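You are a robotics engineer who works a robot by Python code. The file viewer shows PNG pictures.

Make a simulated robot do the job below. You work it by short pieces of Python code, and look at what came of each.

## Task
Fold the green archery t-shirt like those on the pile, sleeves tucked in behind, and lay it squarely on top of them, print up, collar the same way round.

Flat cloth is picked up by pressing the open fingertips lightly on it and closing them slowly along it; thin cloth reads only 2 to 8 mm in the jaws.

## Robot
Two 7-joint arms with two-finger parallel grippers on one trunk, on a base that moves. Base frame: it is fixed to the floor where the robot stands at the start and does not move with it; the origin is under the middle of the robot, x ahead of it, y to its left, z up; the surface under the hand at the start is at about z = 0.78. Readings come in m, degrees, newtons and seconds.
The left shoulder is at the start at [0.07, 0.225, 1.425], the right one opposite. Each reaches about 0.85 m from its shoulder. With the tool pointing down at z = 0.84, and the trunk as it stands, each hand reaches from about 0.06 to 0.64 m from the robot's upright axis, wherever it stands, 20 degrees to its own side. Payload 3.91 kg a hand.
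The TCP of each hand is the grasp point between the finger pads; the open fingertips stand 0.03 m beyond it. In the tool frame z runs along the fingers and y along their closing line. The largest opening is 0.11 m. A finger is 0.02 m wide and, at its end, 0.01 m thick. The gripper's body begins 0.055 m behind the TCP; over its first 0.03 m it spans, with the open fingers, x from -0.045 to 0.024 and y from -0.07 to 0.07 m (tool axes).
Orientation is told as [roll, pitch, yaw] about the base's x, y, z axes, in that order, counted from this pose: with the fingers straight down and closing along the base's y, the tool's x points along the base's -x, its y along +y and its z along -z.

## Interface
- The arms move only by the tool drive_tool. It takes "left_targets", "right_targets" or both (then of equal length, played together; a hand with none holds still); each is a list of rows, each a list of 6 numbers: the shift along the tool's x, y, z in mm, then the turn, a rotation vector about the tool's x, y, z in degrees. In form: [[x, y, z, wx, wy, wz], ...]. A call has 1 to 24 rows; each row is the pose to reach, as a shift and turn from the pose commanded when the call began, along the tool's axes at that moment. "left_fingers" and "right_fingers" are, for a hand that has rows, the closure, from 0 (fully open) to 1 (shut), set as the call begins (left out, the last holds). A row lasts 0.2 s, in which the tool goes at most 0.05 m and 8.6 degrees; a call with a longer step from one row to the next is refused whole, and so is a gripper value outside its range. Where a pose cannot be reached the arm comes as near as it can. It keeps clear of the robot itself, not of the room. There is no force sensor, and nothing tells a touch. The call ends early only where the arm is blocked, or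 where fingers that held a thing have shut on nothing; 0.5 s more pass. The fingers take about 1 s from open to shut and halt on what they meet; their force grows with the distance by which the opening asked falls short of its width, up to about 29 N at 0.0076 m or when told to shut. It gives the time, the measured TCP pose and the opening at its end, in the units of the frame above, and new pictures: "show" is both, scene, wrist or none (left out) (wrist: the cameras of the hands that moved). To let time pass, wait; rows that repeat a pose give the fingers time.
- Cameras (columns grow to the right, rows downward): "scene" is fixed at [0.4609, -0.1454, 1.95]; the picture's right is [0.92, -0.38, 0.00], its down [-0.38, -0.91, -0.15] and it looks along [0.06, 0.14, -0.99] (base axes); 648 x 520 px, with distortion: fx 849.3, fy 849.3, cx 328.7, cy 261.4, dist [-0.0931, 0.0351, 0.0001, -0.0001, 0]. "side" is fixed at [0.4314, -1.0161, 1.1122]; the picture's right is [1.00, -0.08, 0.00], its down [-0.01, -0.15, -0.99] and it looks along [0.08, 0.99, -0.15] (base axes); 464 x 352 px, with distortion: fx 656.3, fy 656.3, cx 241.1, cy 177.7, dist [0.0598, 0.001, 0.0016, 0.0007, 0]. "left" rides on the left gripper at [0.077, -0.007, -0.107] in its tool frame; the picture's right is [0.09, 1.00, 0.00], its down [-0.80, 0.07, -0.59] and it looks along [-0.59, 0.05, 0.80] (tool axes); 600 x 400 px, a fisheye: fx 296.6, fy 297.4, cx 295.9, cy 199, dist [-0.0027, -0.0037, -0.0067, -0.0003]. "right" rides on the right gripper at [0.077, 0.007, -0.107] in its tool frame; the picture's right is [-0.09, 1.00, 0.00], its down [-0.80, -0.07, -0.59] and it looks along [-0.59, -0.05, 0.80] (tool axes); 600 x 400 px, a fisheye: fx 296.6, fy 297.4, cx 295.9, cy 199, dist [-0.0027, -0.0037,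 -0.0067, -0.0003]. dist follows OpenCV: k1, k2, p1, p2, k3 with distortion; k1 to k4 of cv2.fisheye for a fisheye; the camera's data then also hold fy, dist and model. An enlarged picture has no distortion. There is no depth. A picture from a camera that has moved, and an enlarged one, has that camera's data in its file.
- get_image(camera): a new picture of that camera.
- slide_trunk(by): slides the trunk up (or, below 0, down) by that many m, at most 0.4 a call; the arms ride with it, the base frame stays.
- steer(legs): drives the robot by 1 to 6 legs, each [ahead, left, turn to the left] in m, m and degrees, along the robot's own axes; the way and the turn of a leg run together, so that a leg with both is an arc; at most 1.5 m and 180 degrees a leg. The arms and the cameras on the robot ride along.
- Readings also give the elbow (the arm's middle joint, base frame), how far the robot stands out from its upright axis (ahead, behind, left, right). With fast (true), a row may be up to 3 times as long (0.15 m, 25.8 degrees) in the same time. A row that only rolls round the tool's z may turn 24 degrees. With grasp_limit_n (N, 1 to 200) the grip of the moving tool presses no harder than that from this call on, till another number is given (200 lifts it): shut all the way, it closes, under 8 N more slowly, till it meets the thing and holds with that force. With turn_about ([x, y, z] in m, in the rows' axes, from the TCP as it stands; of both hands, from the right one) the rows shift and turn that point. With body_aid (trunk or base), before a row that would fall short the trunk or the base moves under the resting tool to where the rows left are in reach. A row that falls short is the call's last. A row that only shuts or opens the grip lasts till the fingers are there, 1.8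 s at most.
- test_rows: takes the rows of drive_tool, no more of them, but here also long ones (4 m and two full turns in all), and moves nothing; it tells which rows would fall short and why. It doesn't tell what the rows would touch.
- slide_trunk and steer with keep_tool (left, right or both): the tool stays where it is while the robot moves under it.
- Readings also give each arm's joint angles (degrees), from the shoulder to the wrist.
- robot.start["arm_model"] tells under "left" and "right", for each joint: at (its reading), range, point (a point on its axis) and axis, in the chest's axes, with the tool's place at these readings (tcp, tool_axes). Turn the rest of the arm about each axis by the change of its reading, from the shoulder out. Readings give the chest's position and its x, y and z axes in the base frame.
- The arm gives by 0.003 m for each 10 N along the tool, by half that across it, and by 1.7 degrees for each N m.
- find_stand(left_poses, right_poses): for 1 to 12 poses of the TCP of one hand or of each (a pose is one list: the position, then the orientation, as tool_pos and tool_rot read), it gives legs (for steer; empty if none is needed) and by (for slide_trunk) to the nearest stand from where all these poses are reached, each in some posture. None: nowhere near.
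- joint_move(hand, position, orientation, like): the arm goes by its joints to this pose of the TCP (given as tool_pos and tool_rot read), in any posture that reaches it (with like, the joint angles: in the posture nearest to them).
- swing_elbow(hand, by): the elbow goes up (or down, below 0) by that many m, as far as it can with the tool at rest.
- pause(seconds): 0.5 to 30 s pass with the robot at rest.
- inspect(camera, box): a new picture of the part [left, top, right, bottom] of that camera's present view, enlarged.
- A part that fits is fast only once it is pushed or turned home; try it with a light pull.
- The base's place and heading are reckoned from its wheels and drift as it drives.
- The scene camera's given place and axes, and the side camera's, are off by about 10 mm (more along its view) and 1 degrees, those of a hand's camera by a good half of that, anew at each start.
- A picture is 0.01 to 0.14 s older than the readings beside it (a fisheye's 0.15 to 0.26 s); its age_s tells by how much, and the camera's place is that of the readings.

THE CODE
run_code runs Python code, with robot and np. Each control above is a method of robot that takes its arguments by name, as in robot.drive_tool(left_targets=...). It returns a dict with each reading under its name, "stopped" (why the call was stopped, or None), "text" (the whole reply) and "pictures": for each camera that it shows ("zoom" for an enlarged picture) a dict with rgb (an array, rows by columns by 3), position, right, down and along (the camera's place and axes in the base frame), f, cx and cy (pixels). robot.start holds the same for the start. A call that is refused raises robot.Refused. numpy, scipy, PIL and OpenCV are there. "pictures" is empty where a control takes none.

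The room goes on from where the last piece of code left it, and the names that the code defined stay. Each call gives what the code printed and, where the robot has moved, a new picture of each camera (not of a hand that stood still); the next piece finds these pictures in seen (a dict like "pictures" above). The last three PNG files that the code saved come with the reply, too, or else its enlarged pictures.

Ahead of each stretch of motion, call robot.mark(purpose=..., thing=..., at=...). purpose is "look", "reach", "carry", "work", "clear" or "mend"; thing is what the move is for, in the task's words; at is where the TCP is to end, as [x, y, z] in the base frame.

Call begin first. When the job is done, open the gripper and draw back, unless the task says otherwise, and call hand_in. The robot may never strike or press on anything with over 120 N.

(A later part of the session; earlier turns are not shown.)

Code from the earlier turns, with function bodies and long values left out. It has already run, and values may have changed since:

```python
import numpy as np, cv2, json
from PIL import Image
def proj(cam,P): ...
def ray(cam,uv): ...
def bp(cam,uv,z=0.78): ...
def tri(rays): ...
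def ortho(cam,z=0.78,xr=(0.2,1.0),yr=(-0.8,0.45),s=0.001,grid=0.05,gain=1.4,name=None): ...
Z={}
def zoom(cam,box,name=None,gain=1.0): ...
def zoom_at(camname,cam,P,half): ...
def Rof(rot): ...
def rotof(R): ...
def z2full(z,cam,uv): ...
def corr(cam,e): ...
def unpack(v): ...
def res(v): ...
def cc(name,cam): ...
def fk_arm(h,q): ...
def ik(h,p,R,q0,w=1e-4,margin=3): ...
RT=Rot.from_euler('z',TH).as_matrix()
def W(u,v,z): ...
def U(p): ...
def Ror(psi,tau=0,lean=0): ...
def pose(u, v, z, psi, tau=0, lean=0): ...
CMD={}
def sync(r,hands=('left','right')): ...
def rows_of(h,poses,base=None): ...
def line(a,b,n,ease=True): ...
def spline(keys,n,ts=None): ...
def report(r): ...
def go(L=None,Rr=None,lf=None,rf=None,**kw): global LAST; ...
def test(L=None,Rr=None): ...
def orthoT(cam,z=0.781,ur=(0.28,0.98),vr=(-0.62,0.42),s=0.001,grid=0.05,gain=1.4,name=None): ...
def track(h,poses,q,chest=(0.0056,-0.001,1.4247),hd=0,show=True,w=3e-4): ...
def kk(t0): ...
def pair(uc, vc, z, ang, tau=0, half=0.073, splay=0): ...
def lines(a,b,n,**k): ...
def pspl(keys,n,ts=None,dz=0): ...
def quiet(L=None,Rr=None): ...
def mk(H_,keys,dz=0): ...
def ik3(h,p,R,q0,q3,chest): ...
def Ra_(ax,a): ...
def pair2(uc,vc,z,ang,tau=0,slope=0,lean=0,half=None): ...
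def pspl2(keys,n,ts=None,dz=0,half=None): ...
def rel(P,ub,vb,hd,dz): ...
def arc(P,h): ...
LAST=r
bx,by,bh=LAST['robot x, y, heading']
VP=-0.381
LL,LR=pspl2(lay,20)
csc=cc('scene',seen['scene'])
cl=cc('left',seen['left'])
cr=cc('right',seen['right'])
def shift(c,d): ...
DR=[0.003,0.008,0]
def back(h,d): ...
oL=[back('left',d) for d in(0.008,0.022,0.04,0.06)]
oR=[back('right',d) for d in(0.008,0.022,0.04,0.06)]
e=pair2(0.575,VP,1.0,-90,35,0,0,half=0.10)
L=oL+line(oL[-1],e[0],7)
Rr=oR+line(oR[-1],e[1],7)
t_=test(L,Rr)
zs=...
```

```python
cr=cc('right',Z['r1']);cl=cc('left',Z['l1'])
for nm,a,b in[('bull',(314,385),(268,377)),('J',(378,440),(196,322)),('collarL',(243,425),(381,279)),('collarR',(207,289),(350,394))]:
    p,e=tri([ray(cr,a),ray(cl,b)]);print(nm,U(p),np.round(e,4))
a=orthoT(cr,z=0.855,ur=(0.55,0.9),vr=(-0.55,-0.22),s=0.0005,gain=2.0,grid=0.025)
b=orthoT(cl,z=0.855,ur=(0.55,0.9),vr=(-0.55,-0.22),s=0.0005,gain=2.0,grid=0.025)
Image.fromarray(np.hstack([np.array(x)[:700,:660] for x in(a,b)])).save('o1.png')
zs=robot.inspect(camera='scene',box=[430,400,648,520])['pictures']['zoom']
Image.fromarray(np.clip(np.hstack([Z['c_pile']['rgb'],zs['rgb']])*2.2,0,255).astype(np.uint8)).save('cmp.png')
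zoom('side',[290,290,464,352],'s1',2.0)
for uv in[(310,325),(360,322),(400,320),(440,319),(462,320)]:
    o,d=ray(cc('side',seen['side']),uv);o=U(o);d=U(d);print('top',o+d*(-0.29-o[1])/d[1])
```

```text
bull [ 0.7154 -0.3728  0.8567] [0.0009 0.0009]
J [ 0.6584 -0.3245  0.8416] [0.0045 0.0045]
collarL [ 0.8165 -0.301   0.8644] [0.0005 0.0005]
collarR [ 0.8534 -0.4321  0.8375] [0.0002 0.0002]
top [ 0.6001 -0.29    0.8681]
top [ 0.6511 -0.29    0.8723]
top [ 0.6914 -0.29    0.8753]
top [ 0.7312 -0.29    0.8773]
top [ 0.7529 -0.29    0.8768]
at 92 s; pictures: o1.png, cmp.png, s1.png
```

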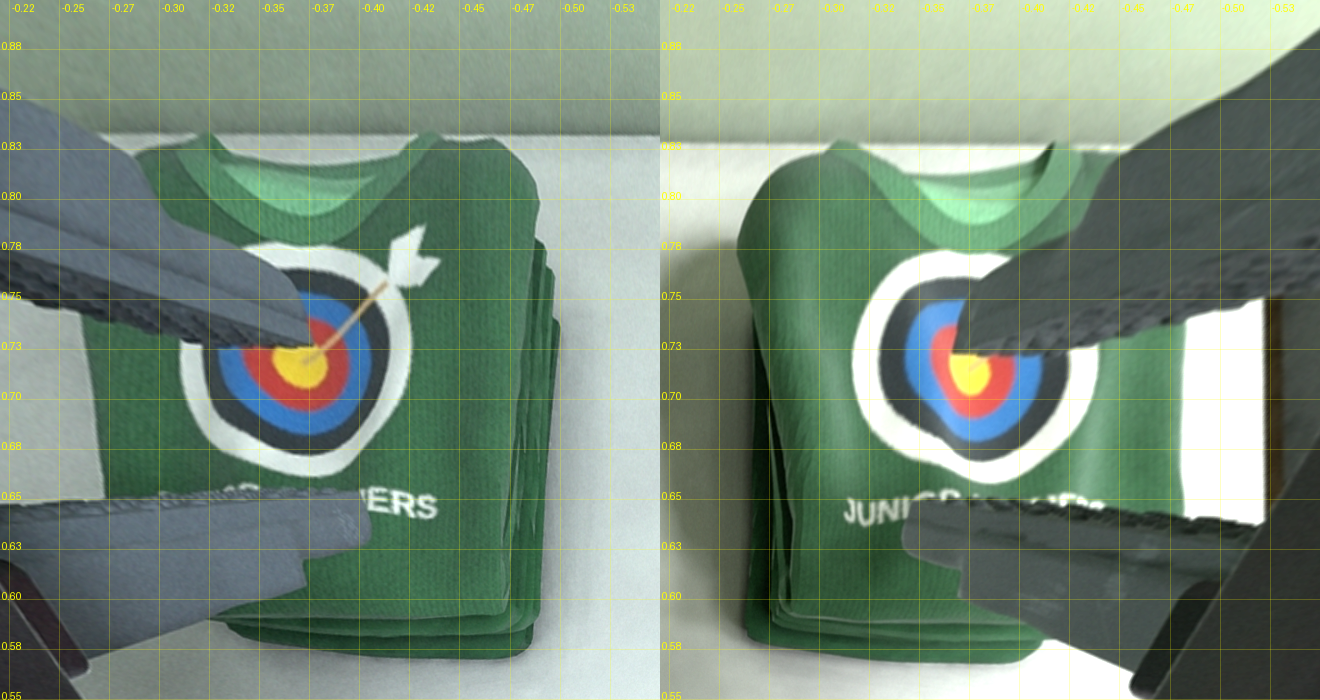

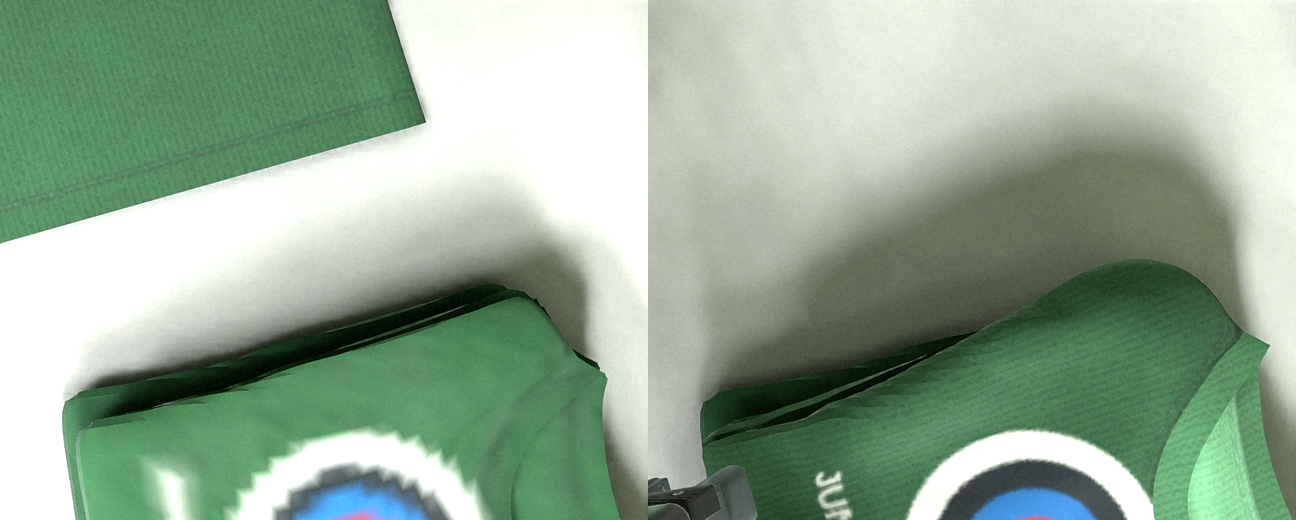

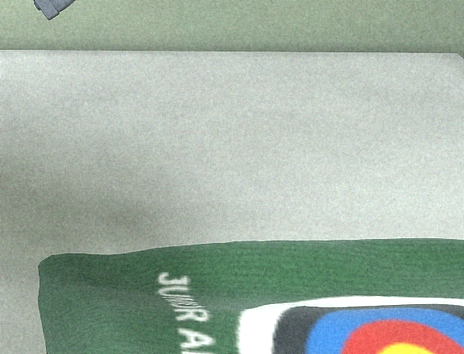

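```python
e=pair2(0.55,VP,1.05,-90,35,0,0,half=0.10)
L=line(CMD['left'],e[0],5);Rr=line(CMD['right'],e[1],5);t_=test(L,Rr)
if 'every row' in t_['text']:
    robot.mark(purpose='clear',thing='folded green archery t-shirt on the pile',at=[float(x) for x in L[-1][0]])
    r=go(L,Rr,lf=0,rf=0,grasp_limit_n=200)
    zr=zoom('right',[170,40,420,280],'r1',2.0);zl=zoom('left',[180,20,430,260],'l1',2.0)
    a=orthoT(cc('right',zr),z=0.855,ur=(0.55,0.9),vr=(-0.55,-0.22),s=0.0005,gain=2.0,grid=0.025)
    b=orthoT(cc('left',zl),z=0.855,ur=(0.55,0.9),vr=(-0.55,-0.22),s=0.0005,gain=2.0,grid=0.025)
    Image.fromarray(np.hstack([np.array(x)[:700,:660] for x in(a,b)])).save('o1.png')
```

```text
every row is in reach
t 94.1 stopped None out [0.59, 0.26, 0.42, 0.45] chest [-0.0275, -0.3878, 1.4384]
left tip [ 0.5492 -0.2793  1.0494] err mm [-0.6  2.  -0.6] deg 0.3 open 0.11 q [11.8, 25.6, -31.7, 110.7, -30.7, -75.2, -20.5] elb [0.155, -0.064, 1.173]
right tip [ 0.5501 -0.4786  1.0495] err mm [ 0.5  2.4 -0.5] deg 0.2 open 0.1096 q [42.1, 33.7, -60.1, 104.8, -63.1, -64.6, 33.7] elb [0.166, -0.794, 1.253]
at 94 s; pictures: scene, right, left, side, r1.png, l1.png, o1.png
```

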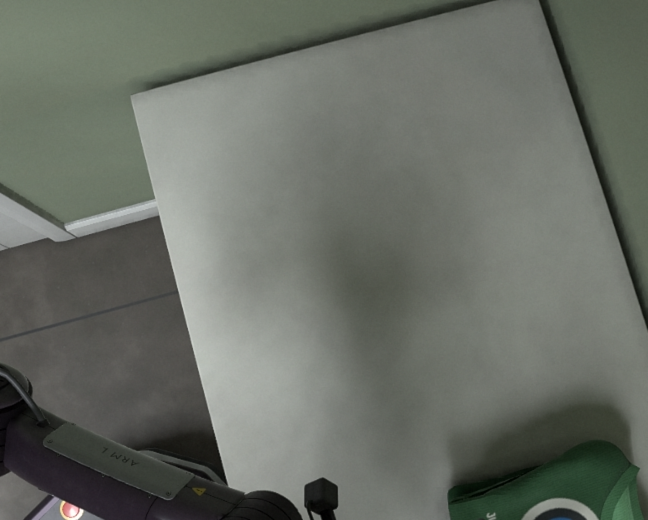

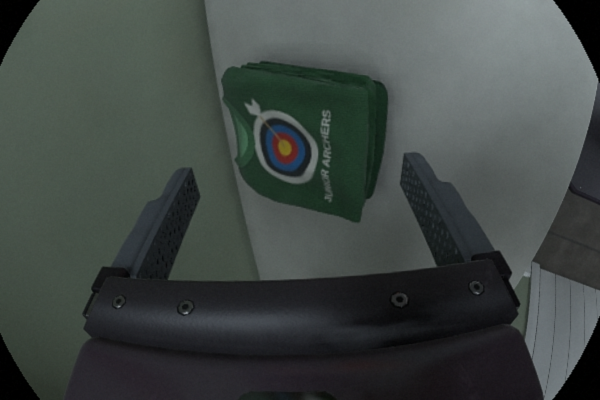

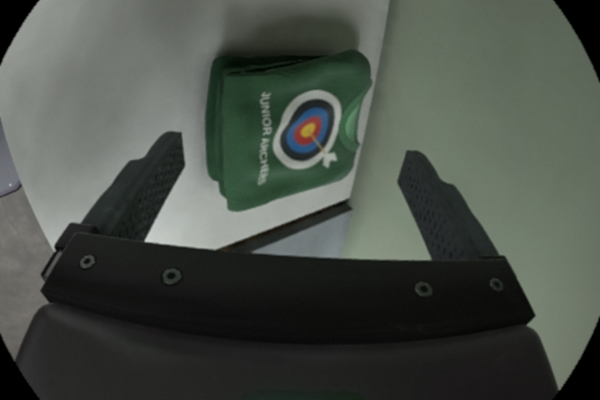

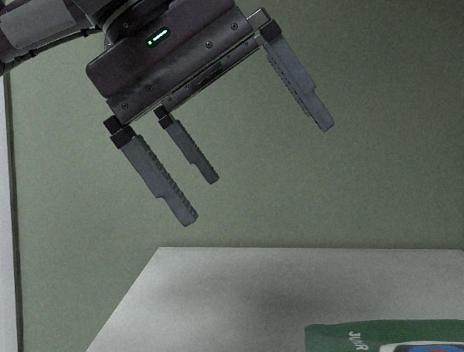

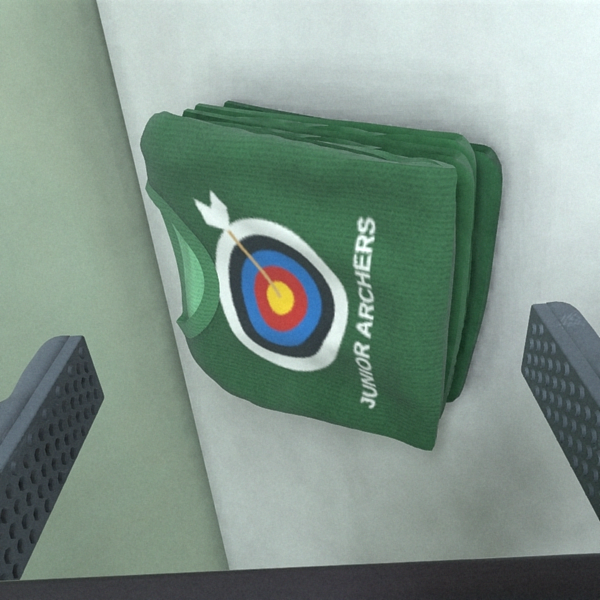

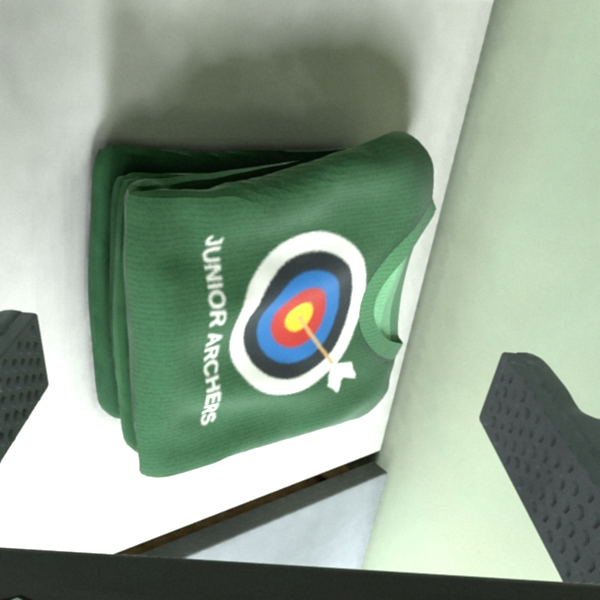

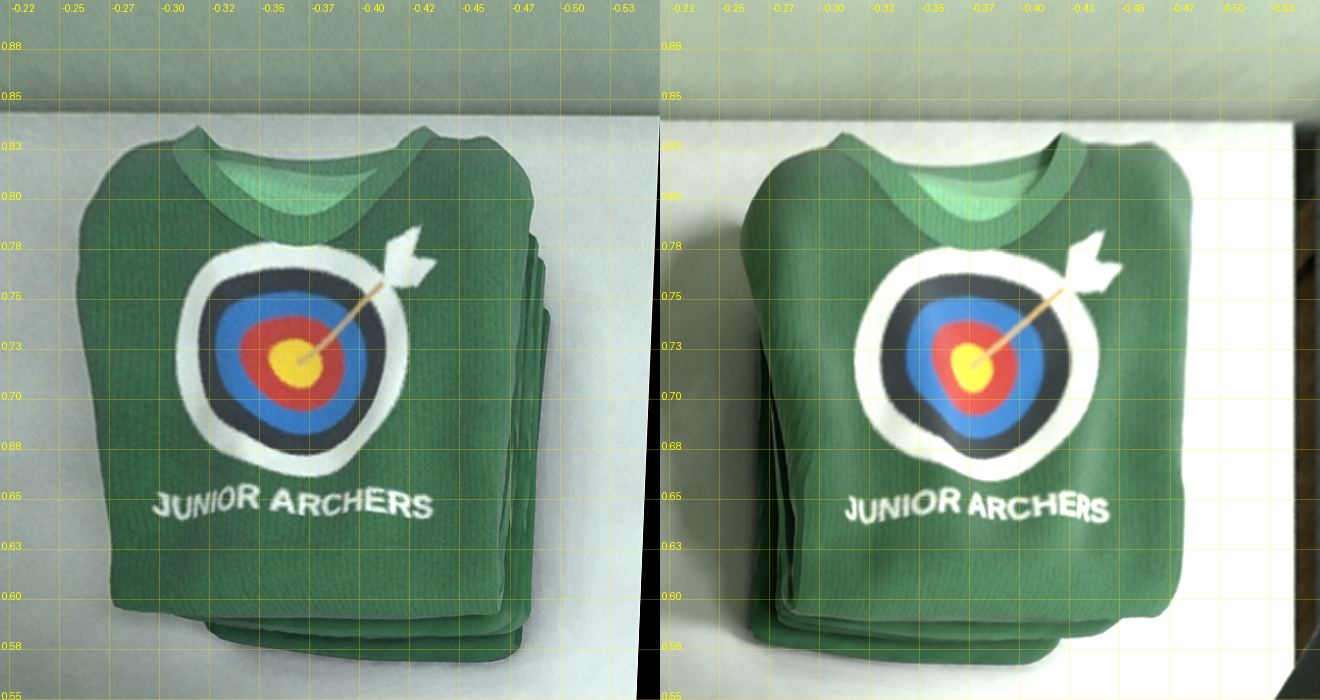

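Request:
hand_in()

```text
Handed in.
```

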